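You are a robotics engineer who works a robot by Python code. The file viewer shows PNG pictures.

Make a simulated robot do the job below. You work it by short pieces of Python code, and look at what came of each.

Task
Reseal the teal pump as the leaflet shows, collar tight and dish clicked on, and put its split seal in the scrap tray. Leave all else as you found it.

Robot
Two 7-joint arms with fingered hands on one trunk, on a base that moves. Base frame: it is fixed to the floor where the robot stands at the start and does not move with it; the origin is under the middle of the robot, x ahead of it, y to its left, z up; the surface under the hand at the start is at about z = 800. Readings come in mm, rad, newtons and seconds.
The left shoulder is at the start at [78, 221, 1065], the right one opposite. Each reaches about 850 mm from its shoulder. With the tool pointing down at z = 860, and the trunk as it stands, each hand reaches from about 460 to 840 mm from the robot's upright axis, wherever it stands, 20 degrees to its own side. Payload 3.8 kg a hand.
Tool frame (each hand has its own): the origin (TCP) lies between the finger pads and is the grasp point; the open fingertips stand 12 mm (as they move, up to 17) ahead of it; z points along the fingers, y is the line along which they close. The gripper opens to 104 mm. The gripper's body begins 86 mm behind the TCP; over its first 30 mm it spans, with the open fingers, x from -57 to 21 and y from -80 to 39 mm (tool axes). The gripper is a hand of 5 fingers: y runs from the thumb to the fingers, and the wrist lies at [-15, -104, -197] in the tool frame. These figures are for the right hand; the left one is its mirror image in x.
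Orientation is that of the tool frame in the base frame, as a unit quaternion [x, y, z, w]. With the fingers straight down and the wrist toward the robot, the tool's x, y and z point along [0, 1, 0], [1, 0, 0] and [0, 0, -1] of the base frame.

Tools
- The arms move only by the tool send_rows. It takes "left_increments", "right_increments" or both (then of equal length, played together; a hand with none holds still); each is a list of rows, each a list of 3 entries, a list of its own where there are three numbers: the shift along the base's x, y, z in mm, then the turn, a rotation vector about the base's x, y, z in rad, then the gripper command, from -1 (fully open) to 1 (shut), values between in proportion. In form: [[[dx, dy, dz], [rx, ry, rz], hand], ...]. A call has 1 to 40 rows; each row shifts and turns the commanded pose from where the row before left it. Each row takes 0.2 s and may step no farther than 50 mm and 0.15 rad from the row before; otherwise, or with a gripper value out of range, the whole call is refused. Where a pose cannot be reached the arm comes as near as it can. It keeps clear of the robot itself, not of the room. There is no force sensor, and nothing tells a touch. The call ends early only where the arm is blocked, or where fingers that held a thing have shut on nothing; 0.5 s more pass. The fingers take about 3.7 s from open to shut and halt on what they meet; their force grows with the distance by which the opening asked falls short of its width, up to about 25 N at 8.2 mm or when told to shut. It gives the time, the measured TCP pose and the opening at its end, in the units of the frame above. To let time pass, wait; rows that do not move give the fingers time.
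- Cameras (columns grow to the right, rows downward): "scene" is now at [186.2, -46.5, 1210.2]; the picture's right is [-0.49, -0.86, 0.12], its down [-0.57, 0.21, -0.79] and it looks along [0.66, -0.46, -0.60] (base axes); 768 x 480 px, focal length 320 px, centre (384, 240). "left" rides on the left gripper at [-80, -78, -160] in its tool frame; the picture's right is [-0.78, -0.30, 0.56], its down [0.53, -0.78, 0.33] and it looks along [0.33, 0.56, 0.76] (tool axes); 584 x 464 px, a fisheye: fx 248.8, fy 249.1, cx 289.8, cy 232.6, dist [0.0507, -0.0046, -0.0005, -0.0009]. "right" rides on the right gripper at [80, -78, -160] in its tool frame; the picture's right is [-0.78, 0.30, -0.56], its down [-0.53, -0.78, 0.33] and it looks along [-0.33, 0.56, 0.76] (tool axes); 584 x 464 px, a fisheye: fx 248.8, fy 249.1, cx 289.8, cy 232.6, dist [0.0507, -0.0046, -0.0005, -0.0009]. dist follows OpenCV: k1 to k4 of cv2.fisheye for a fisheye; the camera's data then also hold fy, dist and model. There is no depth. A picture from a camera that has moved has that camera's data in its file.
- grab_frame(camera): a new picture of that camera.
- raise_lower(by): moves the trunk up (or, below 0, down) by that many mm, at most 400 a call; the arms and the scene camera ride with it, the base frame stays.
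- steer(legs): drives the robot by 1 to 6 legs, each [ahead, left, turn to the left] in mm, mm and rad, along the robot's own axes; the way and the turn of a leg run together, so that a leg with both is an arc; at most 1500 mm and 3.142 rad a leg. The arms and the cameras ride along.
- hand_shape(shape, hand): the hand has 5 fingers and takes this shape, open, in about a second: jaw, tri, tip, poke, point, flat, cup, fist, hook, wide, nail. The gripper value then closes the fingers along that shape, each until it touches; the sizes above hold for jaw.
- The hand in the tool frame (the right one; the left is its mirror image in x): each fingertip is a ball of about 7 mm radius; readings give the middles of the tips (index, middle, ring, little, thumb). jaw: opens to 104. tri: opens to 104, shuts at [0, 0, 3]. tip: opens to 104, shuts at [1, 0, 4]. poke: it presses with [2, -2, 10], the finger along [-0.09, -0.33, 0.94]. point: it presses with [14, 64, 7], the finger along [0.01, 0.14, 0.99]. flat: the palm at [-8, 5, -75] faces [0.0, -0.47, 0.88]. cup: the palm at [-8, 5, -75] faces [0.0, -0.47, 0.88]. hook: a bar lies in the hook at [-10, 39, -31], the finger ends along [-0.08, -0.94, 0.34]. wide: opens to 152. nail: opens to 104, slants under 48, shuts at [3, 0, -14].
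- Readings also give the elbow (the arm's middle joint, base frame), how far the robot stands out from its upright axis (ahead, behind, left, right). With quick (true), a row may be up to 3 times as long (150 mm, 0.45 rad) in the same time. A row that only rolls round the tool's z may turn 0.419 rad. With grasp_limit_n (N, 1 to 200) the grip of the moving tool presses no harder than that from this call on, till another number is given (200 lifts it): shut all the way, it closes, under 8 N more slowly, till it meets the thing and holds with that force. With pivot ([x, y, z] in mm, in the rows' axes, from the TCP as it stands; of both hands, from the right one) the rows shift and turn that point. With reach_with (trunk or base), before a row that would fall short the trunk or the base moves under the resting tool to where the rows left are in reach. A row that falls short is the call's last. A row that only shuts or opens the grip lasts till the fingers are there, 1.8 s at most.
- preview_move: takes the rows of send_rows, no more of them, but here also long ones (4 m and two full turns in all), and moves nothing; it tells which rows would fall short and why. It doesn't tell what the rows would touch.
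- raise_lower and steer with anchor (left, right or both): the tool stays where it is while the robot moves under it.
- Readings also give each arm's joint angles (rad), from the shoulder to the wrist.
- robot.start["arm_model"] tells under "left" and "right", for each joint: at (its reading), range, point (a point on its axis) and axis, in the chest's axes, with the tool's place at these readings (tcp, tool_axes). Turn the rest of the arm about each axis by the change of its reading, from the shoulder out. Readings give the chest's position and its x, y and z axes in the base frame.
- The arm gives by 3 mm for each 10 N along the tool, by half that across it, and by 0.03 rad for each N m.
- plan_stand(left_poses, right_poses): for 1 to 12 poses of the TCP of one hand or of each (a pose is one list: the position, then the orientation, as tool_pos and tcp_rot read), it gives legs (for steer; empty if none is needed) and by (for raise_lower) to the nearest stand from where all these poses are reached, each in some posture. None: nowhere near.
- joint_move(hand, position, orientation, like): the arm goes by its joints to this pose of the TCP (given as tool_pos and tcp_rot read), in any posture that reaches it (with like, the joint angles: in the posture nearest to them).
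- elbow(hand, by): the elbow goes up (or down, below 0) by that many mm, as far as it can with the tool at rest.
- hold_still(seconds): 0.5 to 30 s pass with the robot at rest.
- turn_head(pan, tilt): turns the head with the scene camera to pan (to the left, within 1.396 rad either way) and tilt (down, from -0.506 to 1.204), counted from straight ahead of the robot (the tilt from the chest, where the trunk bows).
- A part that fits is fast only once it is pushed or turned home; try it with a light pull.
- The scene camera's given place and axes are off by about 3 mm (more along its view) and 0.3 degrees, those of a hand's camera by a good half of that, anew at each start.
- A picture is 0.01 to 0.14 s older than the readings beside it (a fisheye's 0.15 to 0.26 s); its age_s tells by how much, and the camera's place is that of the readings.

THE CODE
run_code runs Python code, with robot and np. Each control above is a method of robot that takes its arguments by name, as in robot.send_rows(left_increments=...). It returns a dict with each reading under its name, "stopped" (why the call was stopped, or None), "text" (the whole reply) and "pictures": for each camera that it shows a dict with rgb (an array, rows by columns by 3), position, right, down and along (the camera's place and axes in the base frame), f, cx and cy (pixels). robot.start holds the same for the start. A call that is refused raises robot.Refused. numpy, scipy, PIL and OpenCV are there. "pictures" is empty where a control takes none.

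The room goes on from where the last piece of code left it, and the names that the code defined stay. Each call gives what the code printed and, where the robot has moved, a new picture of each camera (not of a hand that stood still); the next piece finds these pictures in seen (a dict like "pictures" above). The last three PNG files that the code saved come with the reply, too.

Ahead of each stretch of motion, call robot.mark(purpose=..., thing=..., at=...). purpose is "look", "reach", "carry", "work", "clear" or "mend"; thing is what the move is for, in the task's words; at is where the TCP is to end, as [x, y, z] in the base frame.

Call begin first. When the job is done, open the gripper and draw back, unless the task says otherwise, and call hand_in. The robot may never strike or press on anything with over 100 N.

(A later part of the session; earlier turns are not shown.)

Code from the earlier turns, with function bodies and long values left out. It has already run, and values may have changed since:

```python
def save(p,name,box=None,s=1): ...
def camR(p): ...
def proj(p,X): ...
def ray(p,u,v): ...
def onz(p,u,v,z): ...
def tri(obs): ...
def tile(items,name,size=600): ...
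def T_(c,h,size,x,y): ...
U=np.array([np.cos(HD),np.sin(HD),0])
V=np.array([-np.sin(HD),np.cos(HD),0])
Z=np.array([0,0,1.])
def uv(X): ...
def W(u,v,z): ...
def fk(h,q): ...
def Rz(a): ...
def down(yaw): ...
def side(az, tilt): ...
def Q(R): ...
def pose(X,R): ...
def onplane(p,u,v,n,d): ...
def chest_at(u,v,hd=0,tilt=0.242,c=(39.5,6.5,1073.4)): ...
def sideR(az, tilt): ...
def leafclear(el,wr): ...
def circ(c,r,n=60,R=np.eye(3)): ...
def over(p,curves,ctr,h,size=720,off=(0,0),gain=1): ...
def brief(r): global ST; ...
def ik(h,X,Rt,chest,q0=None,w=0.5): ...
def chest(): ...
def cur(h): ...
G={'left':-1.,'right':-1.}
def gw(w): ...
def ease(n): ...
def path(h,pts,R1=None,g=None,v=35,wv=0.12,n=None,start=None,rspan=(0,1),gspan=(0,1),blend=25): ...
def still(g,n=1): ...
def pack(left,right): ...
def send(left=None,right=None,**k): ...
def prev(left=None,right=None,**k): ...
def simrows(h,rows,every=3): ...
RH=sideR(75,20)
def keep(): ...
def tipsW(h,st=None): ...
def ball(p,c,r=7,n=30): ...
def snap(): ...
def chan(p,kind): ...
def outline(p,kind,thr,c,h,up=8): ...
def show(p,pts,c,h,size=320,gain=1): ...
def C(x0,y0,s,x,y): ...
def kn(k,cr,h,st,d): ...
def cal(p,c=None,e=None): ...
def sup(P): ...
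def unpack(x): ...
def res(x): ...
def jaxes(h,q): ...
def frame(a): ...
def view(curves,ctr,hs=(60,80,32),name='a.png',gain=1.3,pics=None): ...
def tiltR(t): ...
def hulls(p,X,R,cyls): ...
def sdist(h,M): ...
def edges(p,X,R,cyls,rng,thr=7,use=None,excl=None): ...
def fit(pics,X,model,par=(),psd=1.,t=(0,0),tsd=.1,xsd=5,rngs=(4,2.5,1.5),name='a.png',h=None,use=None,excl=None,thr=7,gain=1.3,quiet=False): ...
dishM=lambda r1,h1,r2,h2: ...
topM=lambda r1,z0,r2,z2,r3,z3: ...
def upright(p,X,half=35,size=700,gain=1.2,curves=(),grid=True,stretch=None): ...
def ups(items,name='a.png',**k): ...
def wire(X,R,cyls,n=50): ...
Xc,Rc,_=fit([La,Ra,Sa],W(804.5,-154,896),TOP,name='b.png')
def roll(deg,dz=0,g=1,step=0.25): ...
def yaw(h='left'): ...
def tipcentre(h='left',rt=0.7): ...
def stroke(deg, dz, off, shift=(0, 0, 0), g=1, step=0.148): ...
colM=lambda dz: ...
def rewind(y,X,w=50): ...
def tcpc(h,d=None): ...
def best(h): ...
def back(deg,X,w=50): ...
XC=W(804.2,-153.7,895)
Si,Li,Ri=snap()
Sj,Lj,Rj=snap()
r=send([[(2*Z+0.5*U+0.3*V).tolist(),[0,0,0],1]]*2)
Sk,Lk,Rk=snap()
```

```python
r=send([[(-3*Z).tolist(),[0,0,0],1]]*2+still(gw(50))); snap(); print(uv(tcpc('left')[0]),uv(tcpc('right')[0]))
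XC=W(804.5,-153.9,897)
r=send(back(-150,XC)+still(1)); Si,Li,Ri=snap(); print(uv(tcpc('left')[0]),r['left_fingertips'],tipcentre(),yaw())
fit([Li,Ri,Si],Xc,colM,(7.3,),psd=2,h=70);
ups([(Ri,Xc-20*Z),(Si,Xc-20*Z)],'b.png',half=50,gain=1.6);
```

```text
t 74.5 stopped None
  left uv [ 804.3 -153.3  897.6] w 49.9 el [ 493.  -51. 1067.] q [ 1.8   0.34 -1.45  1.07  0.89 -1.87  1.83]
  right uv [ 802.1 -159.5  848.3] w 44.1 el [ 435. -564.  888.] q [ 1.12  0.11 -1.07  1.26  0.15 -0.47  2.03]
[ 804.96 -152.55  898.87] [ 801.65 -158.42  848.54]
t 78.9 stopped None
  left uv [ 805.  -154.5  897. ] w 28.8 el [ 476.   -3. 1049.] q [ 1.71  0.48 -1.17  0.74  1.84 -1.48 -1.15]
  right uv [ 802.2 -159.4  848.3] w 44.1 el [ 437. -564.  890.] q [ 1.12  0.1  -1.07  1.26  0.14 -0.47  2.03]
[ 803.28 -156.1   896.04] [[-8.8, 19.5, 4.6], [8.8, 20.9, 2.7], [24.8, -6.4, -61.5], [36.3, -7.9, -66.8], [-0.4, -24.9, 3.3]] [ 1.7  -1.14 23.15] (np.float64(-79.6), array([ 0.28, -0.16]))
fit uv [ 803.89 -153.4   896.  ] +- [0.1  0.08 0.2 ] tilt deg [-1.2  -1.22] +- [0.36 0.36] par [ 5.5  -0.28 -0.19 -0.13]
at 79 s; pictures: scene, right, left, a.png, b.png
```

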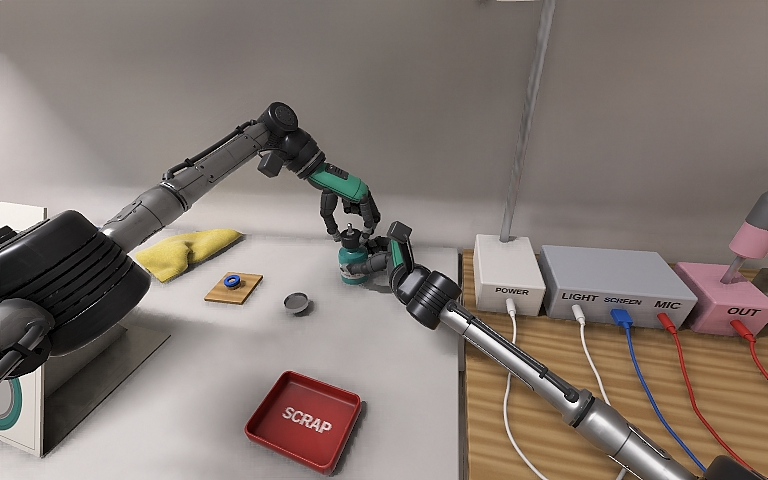

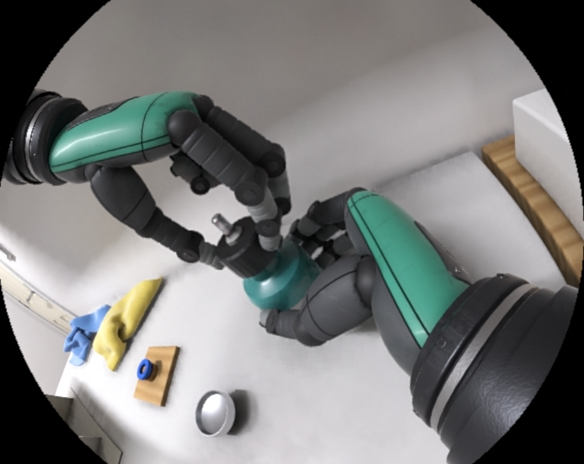

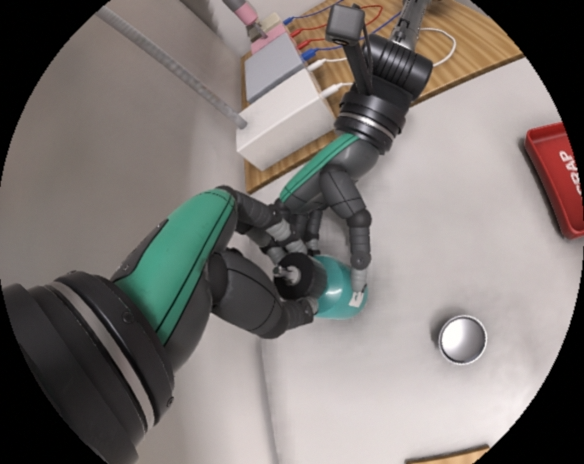

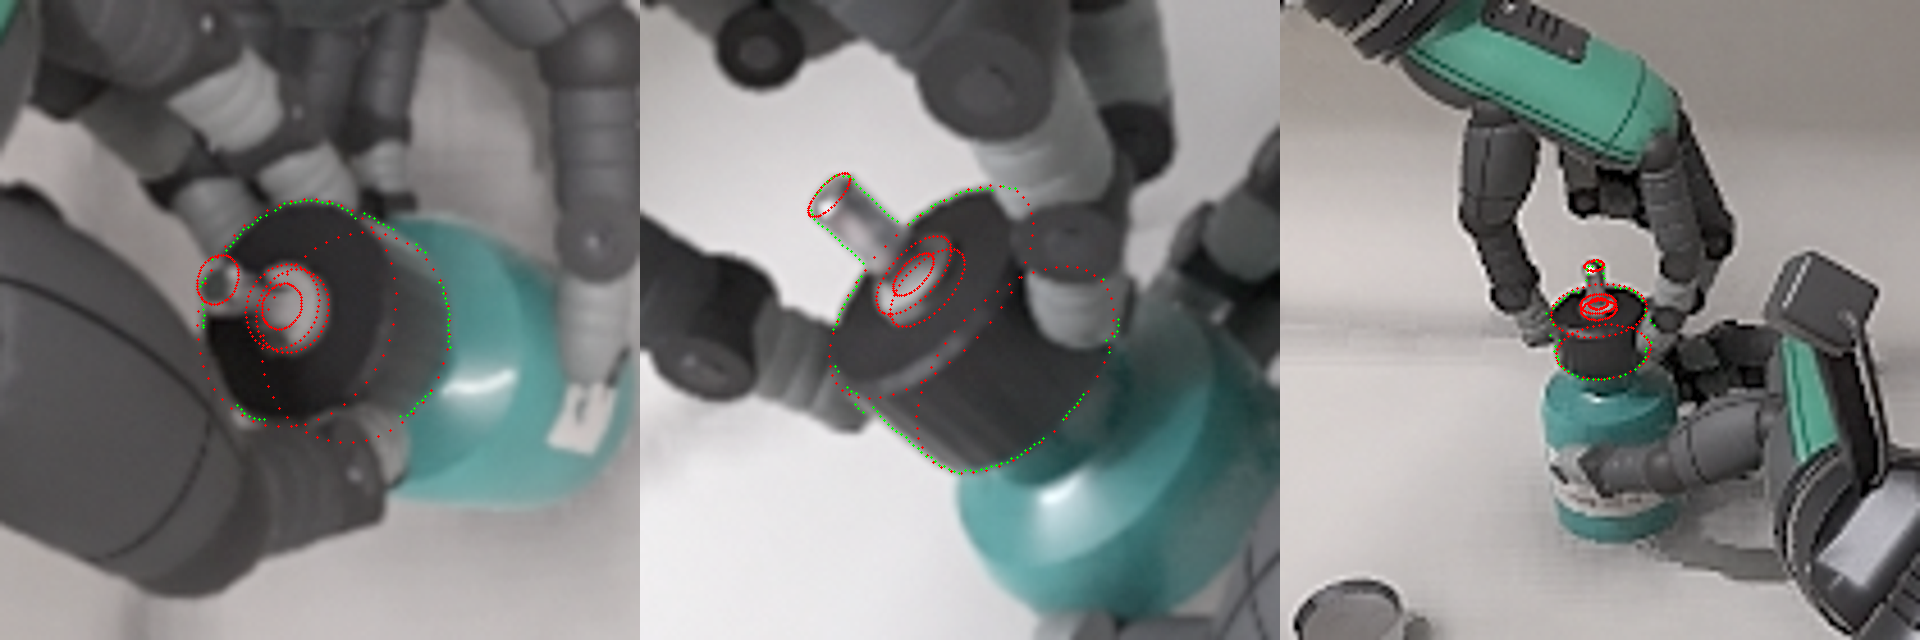

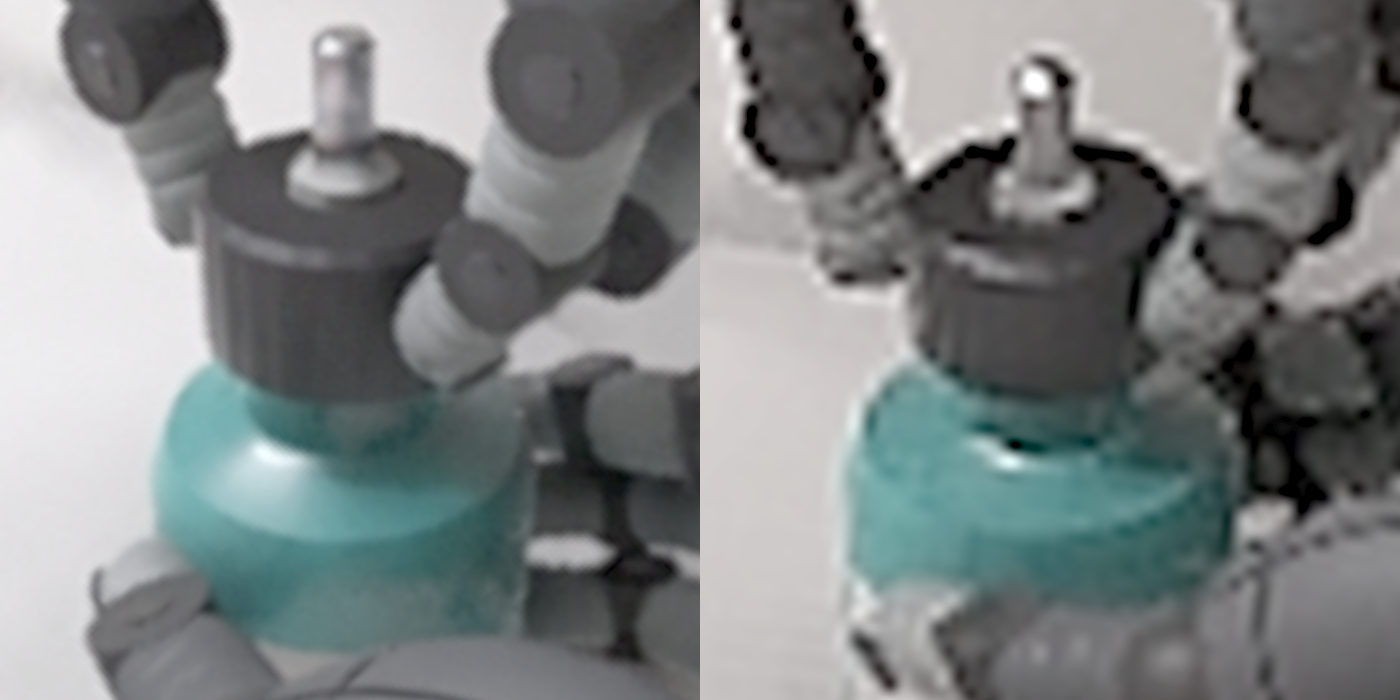

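```python
r=send(still(1)+stroke(150,5,(0.8,-0.8))+[[[0,0,2],[0,0,0],1]]*2); Sj,Lj,Rj=snap(); print(uv(tcpc('left')[0]),uv(tcpc('right')[0]),r['left_fingertips'],yaw(),tipcentre())
ups([(Ri,Xc-20*Z),(Rj,Xc-20*Z)],'b.png',half=50,gain=1.6);
```

```text
t 84.0 stopped None
  left uv [ 806.8 -153.3  907.4] w 26.8 el [ 493.  -49. 1076.] q [ 1.83  0.33 -1.48  1.04  0.91 -1.87  1.81]
  right uv [ 801.9 -159.4  848.4] w 43.7 el [ 438. -566.  888.] q [ 1.12  0.11 -1.07  1.26  0.15 -0.47  2.03]
[ 807.15 -152.77  906.76] [ 801.56 -158.33  848.57] [[-8.1, 19.6, 3.8], [9.2, 20.9, 3.3], [25.4, -4.9, -65.0], [37.0, -6.2, -71.5], [-0.8, -26.1, 3.5]] (np.float64(69.9), array([ 0.11, -0.  ])) [ 2.21 -1.82 23.77]
at 84 s; pictures: scene, left, b.png
```

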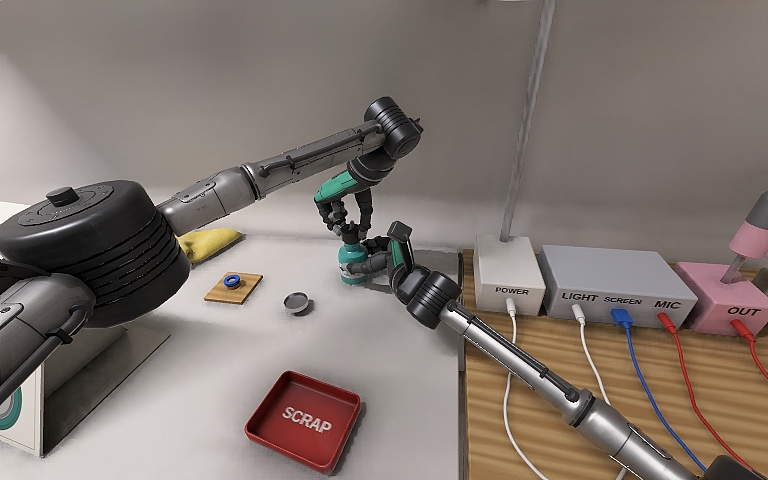

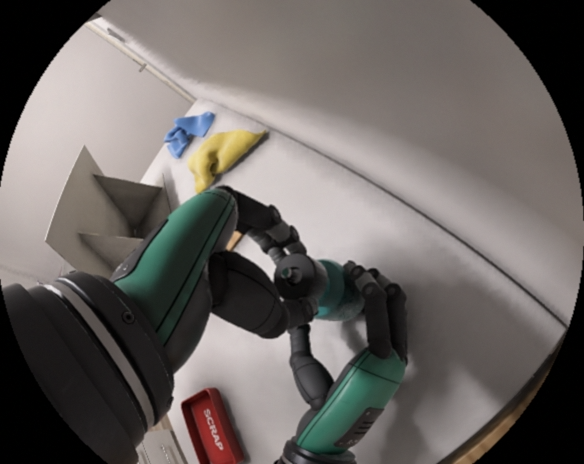

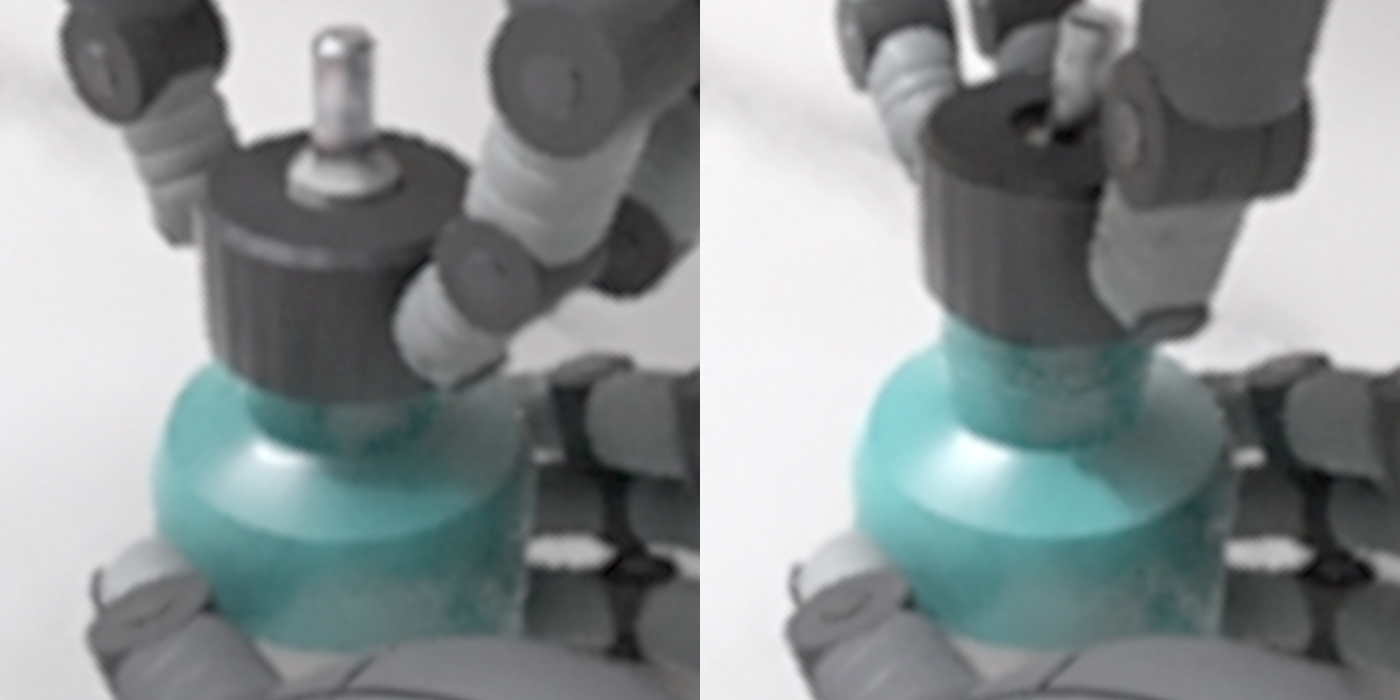

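```python
COL=[(-20.5,0,19.3)]
Xk,Rk_,_=fit([Lj,Rj,Sj],W(807,-155,912),COL,h=60)
vc=ups([(Lj,Xk),(Rj,Xk),(Sj,Xk)],'b.png',half=35,size=640,gain=1.7,curves=[np.array([W(804.3,-153.7,z) for z in range(870,935,2)])]);
```

```text
fit uv [ 803.91 -155.15  911.18] +- [0.16 0.19 0.14] tilt deg [-5.17  2.26] +- [0.6  0.74] par [ 0.04 -0.21  0.06]
at 84 s; pictures: a.png, b.png
```

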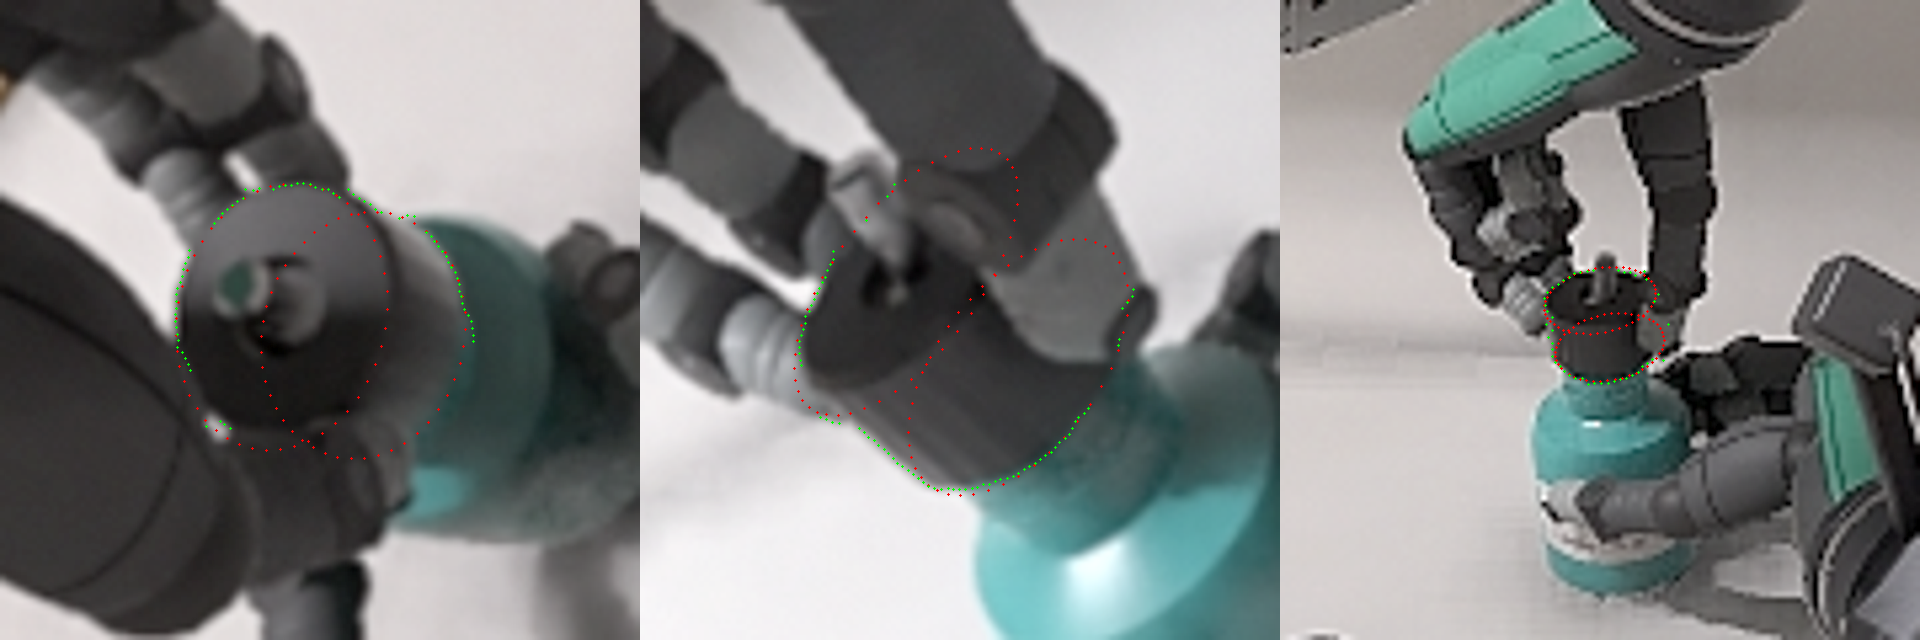

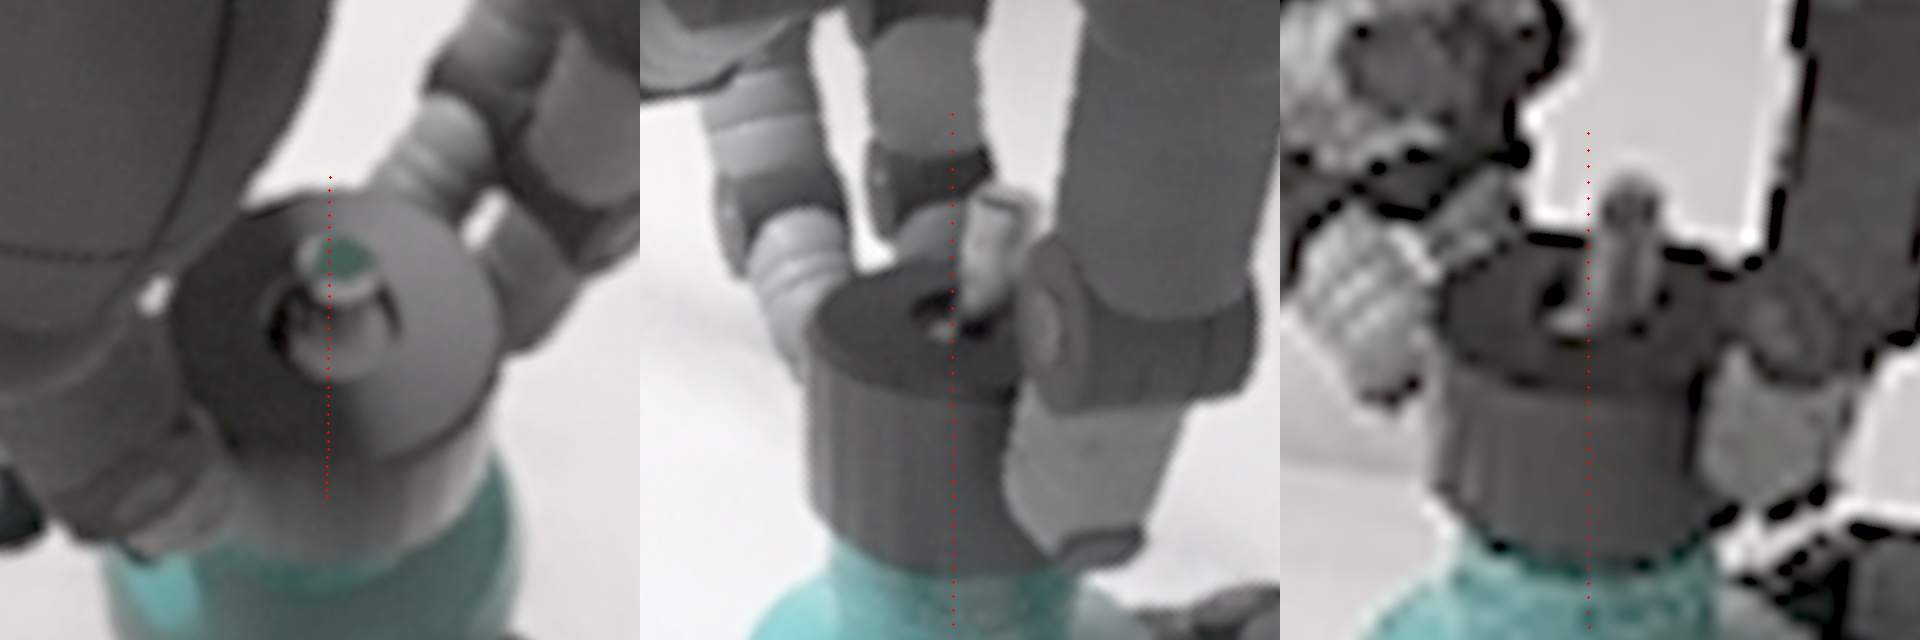

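```python
robot.mark(purpose='carry',thing='collar',at=(cur('left')[0]+42*Z).tolist())
r=send([[W(-1.0,1.1,0.5).tolist(),[0,0,0],1],[W(-.5,.6,1.5).tolist(),[0,0,0],1]]+[[[0,0,z],[0,0,0],1] for z in (3,5,8,10,9,5)]); Sk,Lk,Rk=snap(); print(uv(tcpc('left')[0]),r['left_fingertips'],yaw(),tipcentre())
Xk,Rk_,_=fit([Lk,Rk,Sk],W(804.5,-154,953),COL,h=60)
vc=ups([(Lk,Xc+15*Z),(Rk,Xc+15*Z),(Sk,Xc+15*Z)],'b.png',half=50,size=640,gain=1.5,curves=[np.array([W(804.3,-153.7,z) for z in range(870,935,2)])]);
```

```text
t 86.0 stopped None
  left uv [ 804.7 -151.1  948.8] w 27.7 el [ 492.  -51. 1094.] q [ 1.91  0.32 -1.48  1.02  0.95 -1.92  1.77]
  right uv [ 802.  -159.4  848.3] w 43.5 el [ 438. -566.  888.] q [ 1.12  0.11 -1.07  1.26  0.15 -0.48  2.03]
[ 804.72 -151.09  947.86] [[-9.9, 19.7, 4.3], [9.2, 20.9, 3.3], [25.4, -4.9, -65.0], [37.0, -6.2, -71.5], [-0.7, -26.3, 3.3]] (np.float64(69.9), array([ 0.11, -0.  ])) [ 1.03 -1.66 24.  ]
fit uv [ 803.18 -154.28  951.69] +- [0.11 0.11 0.06] tilt deg [-0.81 -0.7 ] +- [0.34 0.29] par [-0.32 -0.12  0.12]
at 86 s; pictures: scene, left, a.png, b.png
```

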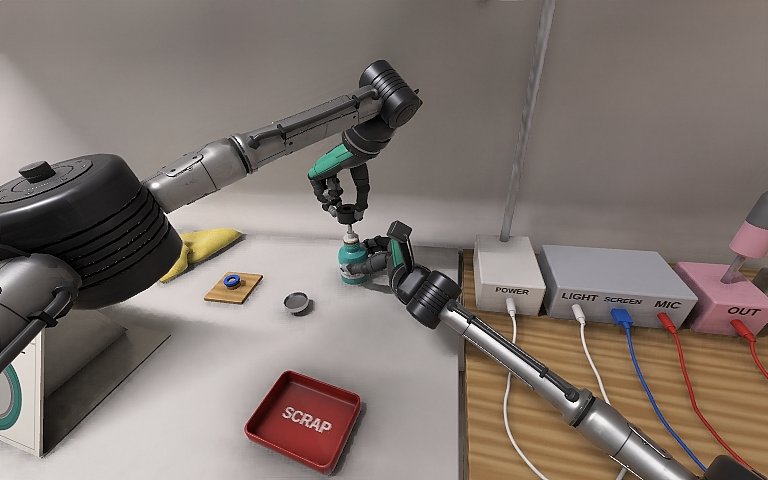

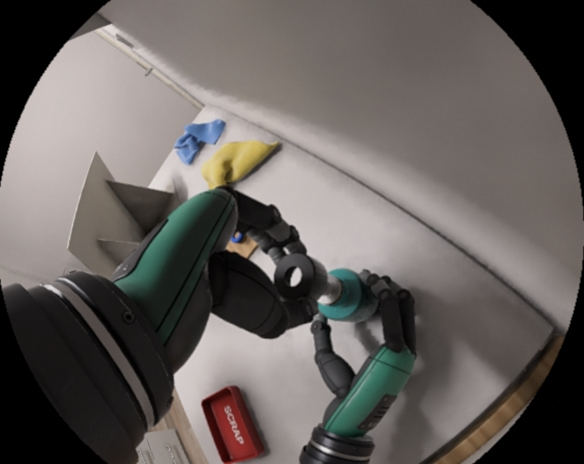

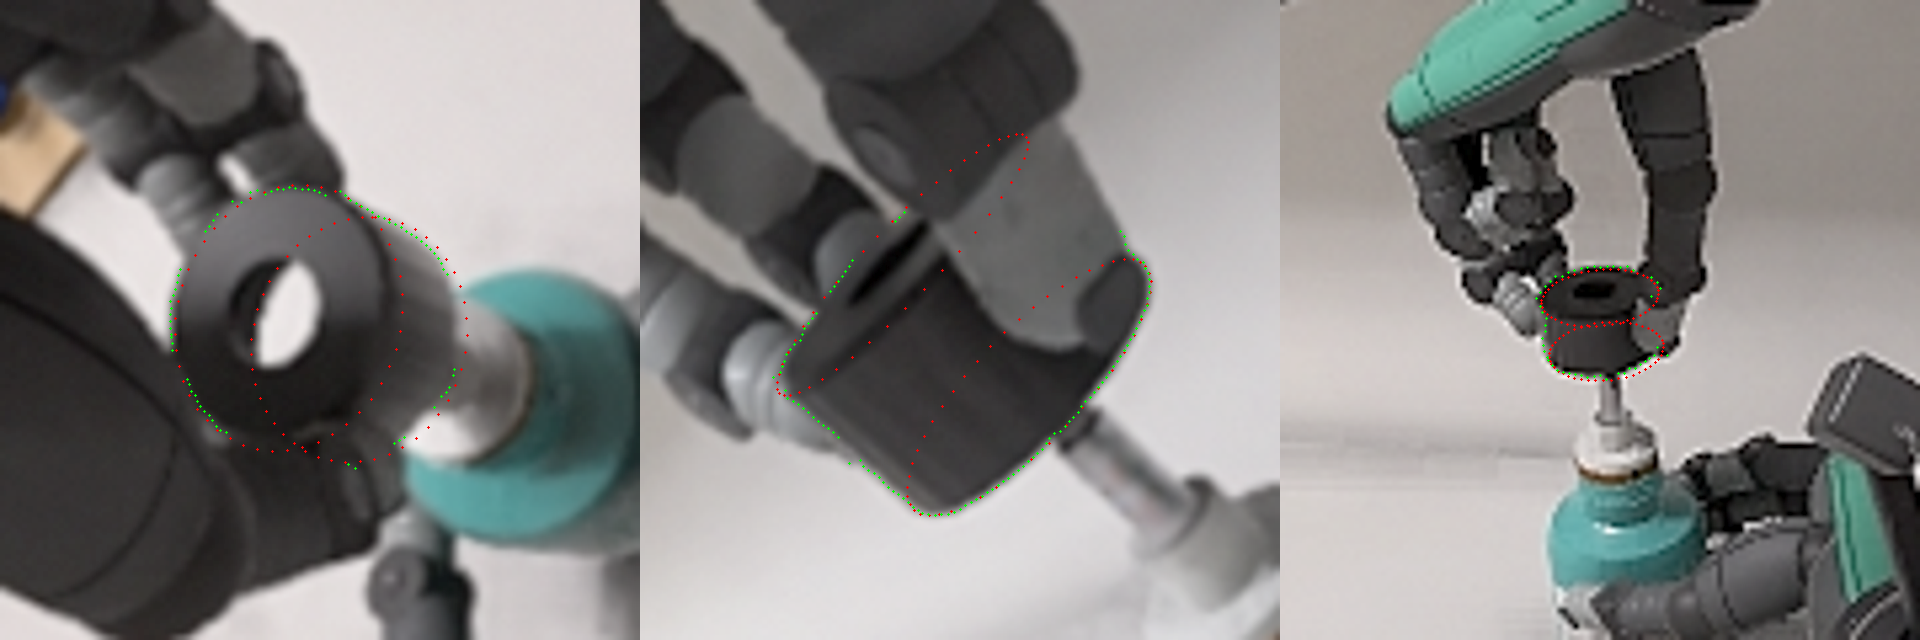

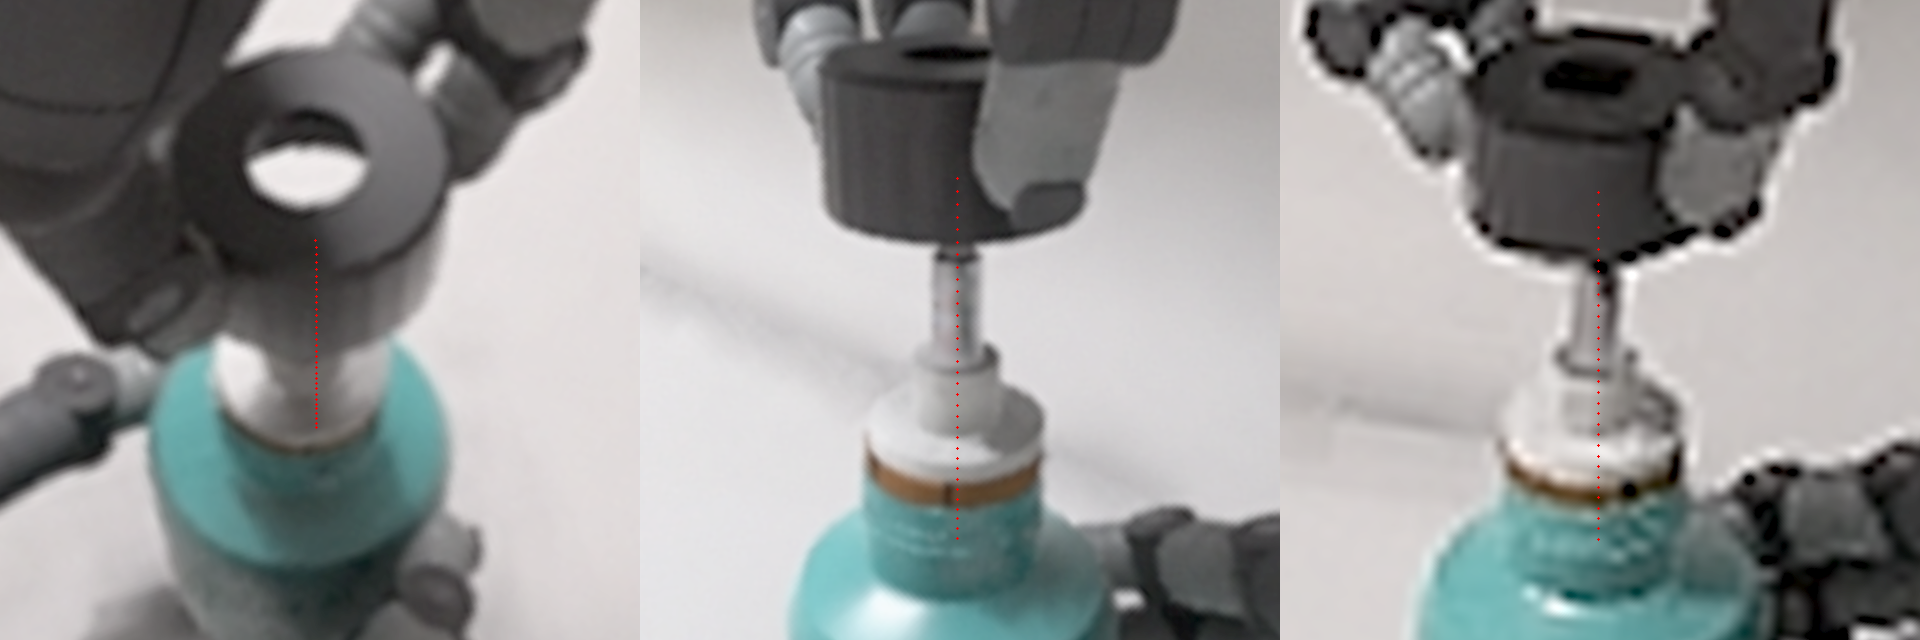

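```python
PC=W(792,-55,0)
robot.mark(purpose='carry',thing='collar',at=(PC+816*Z).tolist())
st=(best('left'),cur('left')[1])
ll=path('left',[W(800,-110,955),W(792,-55,915),PC+818.5*Z],down(-20),blend=50,v=30,wv=0.145,rspan=(0,.8),start=st)+[[[0,0,-2.5],[0,0,0],1]]
simrows('left',ll,4); prev(ll)
r=send(ll); Sl,Ll,Rl=snap(); print(uv(tcpc('left')[0]))
Xk,Rk_,_=fit([Ll,Rl,Sl],best('left')+3.4*Z,COL,h=60)
vc=ups([(Ll,Xc-5*Z),(Rl,Xc-5*Z)],'b.png',half=40,size=800,gain=1.0,curves=[np.array([W(804.3,-153.7,z) for z in range(860,935,5)])]);
```

```text
left 0 [ 804. -148.  949.] 0.0 [ 1.91  0.34 -1.48  1.05  0.95 -1.9   1.75] el [ 490.  -48. 1095.] wr [ 752. -240. 1147.] (197, 197)
left 4 [798. -98. 945.] 0.0 [ 1.89  0.69 -1.46  1.42  0.97 -1.62  1.35] el [ 450.   46. 1086.] wr [ 707. -151. 1142.] (146, 143)
left 8 [793. -60. 903.] 0.0 [ 1.78  0.95 -1.43  1.54  1.12 -1.2   0.75] el [ 401.  104. 1063.] wr [ 687.  -55. 1100.] (154, 105)
left 12 [792. -55. 845.] 0.0 [ 1.65  0.99 -1.4   1.44  1.4  -0.95  0.13] el [ 391.  111. 1039.] wr [ 699.   -5. 1043.] (151, 76)
left 16 [792. -55. 816.] 0.0 [ 1.6   0.98 -1.42  1.43  1.38 -0.89  0.13] el [ 391.  110. 1030.] wr [ 699.   -5. 1014.] (146, 74)
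every row is in reach
left fingertips at the last pose, as now bent (base frame): [[734.0, -344.0, 812.0], [746.0, -331.0, 812.0], [738.0, -303.0, 882.0], [744.0, -293.0, 887.0], [705.0, -308.0, 813.0]]
t 89.8 stopped None
  left uv [791.4 -56.9 816.3] w 27.2 el [ 391.  114. 1030.] q [ 1.59  0.99 -1.4   1.44  1.38 -0.9   0.14]
  right uv [ 802.3 -159.6  848.2] w 44.2 el [ 438. -566.  888.] q [ 1.12  0.11 -1.07  1.26  0.15 -0.47  2.03]
[791.01 -56.25 817.89]
fit uv [789.61 -54.6  820.79] +- [0.32 0.2  0.2 ] tilt deg [-2.37 -1.08] +- [1.2  0.73] par [-0.09  0.04 -0.01]
at 90 s; pictures: scene, left, a.png, b.png
```

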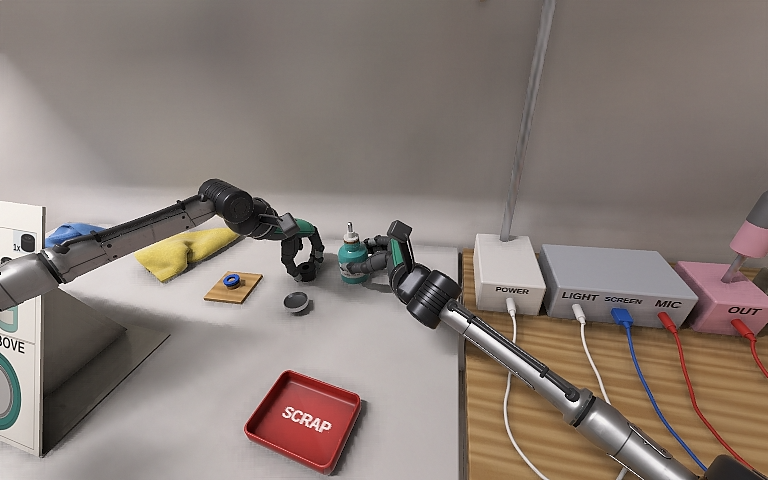

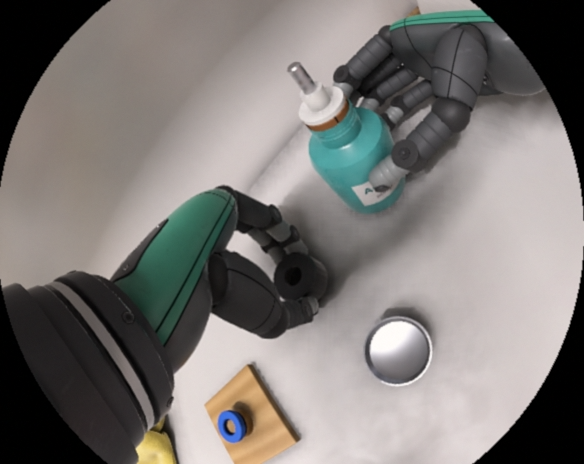

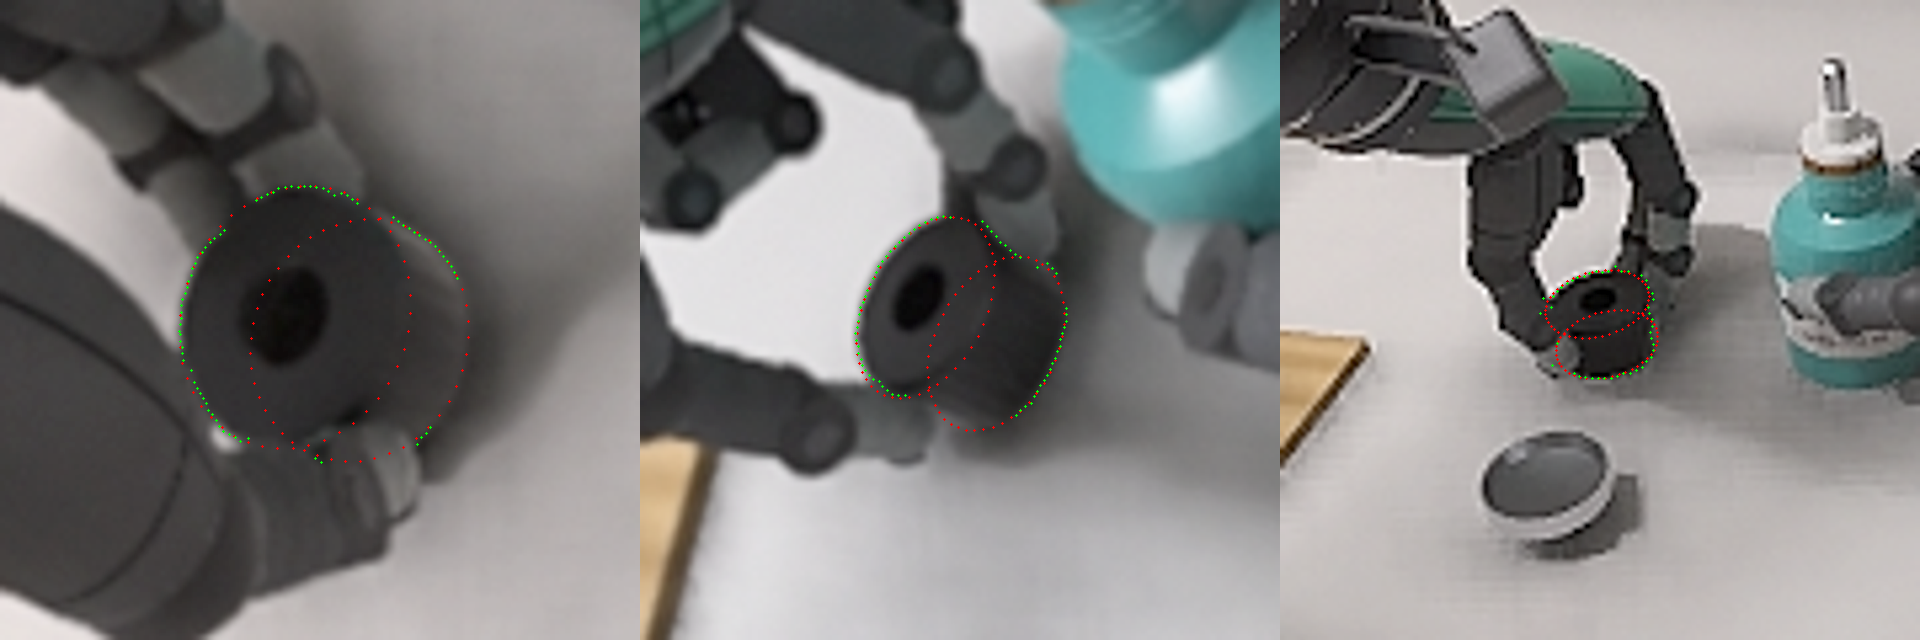

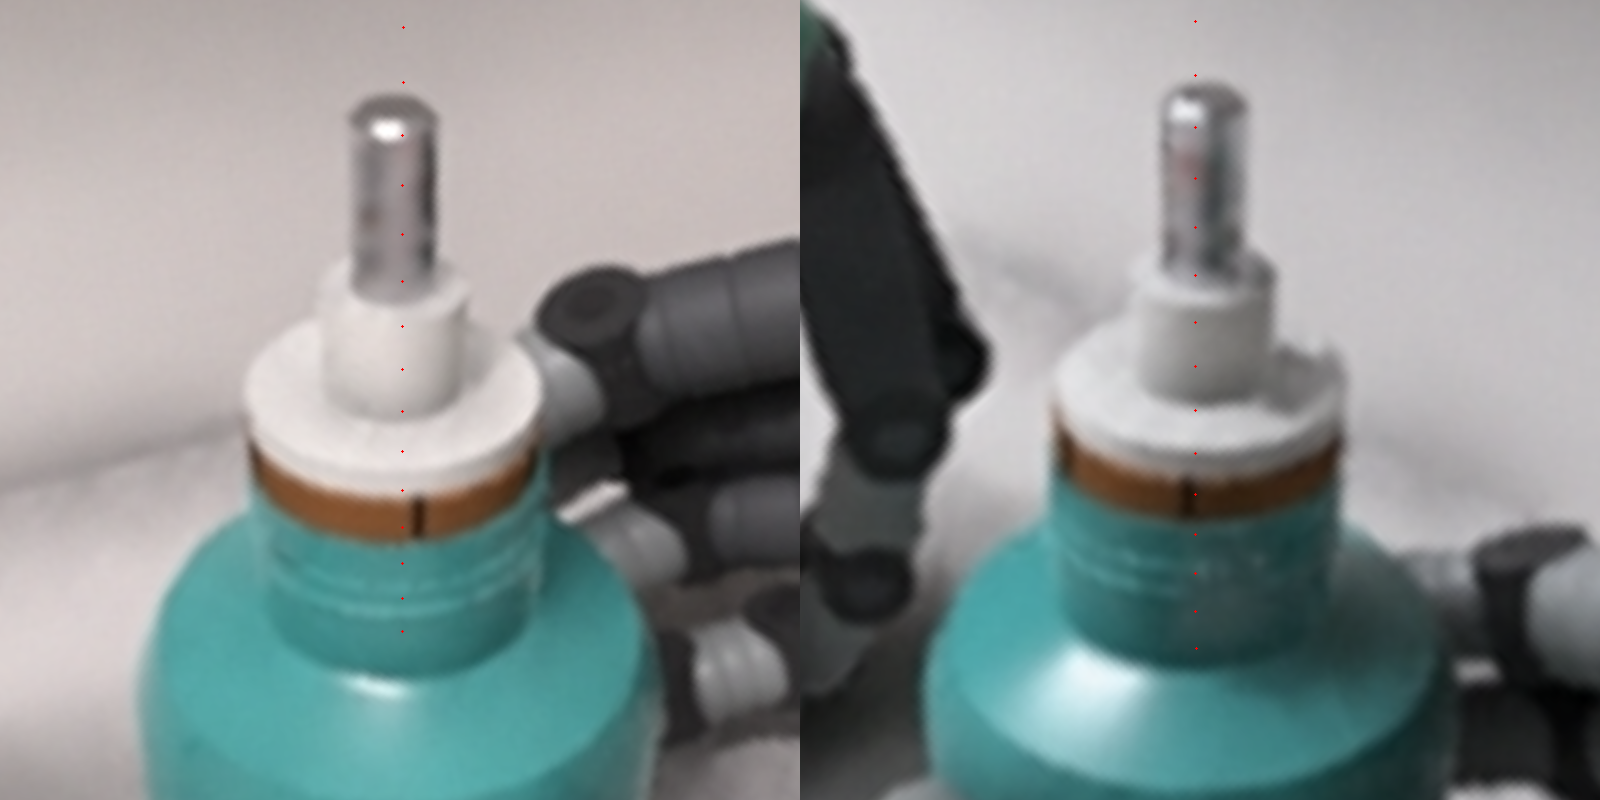

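```python
coreM=lambda r1,t1,r2,z2,r3,z3:[(-t1,0,r1),(0,z2,r2),(z2,z3,r3),(-26,-t1,r1)]
Xf,Rf_,pf=fit([Ll,Rl,Sl],W(805,-153.5,892),coreM,(14.2,2.5,7,12,3.9,30),thr=3.5,name='b.png')
robot.mark(purpose='clear',thing='collar (left hand) and bottle (right hand)',at=cur('left')[0].tolist())
r=send([[[0,0,-1],[0,0,0],1]]+still(gw(54)),still(1)+still(gw(76))); PCpose=cur('left')
snap(); XHOLD=best('right')
robot.mark(purpose='reach',thing='pump core',at=W(804.5,-153.5,914).tolist())
AH=RH[:,2]*[1,1,0]; AH/=np.linalg.norm(AH)
r=send(None,path('right',[W(804.5,-153.5,914)-48*RH[:,2]],v=25,start=(XHOLD,cur('right')[1])))
r=robot.hand_shape(shape='tip',hand='right'); G['right']=-1; brief(r); print(r['right_fingertips'])
Sm,Lm,Rm=snap()
Xf,Rf_,pf=fit([Lm,Rm,Sm],W(804,-153.5,892),coreM,pf,thr=3.5)
```

```text
fit uv [ 805.35 -153.2   892.97] +- [0.06 0.04 0.09] tilt deg [ 0.73 -0.66] +- [0.2  0.12] par [14.6   2.54  7.08 11.07  3.84 28.66  0.03  0.03 -0.1 ]
t 91.6 stopped None
  left uv [790.4 -55.7 815.9] w 54.3 el [ 391.  108. 1029.] q [ 1.59  0.98 -1.4   1.43  1.38 -0.9   0.13]
  right uv [ 802.2 -159.5  848.3] w 76.3 el [ 438. -566.  888.] q [ 1.12  0.11 -1.07  1.26  0.15 -0.48  2.03]
t 93.3 stopped None
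  left uv [790.4 -55.6 815.7] w 54.3 el [ 391.  108. 1029.] q [ 1.59  0.98 -1.4   1.43  1.38 -0.9   0.13]
  right uv [ 794.4 -196.7  927.9] w 76.3 el [ 450. -614.  919.] q [ 1.23  0.27 -1.05  1.51  0.35 -0.64  1.98]
t 94.2 stopped None
  left uv [790.4 -55.6 816. ] w 54.3 el [ 391.  108. 1029.] q [ 1.59  0.98 -1.4   1.43  1.38 -0.9   0.13]
  right uv [ 793.8 -196.6  929.7] w 93.7 el [ 450. -614.  919.] q [ 1.23  0.27 -1.05  1.5   0.35 -0.64  1.98]
[[-0.1, 57.7, 2.1], [-8.4, -4.4, -43.2], [-25.9, -6.9, -53.2], [-36.2, -9.7, -54.4], [0.6, -59.1, 2.0]]
fit uv [ 803.75 -151.98  893.34] +- [0.1  0.05 0.13] tilt deg [0.93 0.5 ] +- [0.27 0.14] par [14.87  2.52  7.39 10.51  3.87 28.45  0.02  0.08 -0.16]
at 94 s; pictures: scene, right, left, b.png, a.png
```

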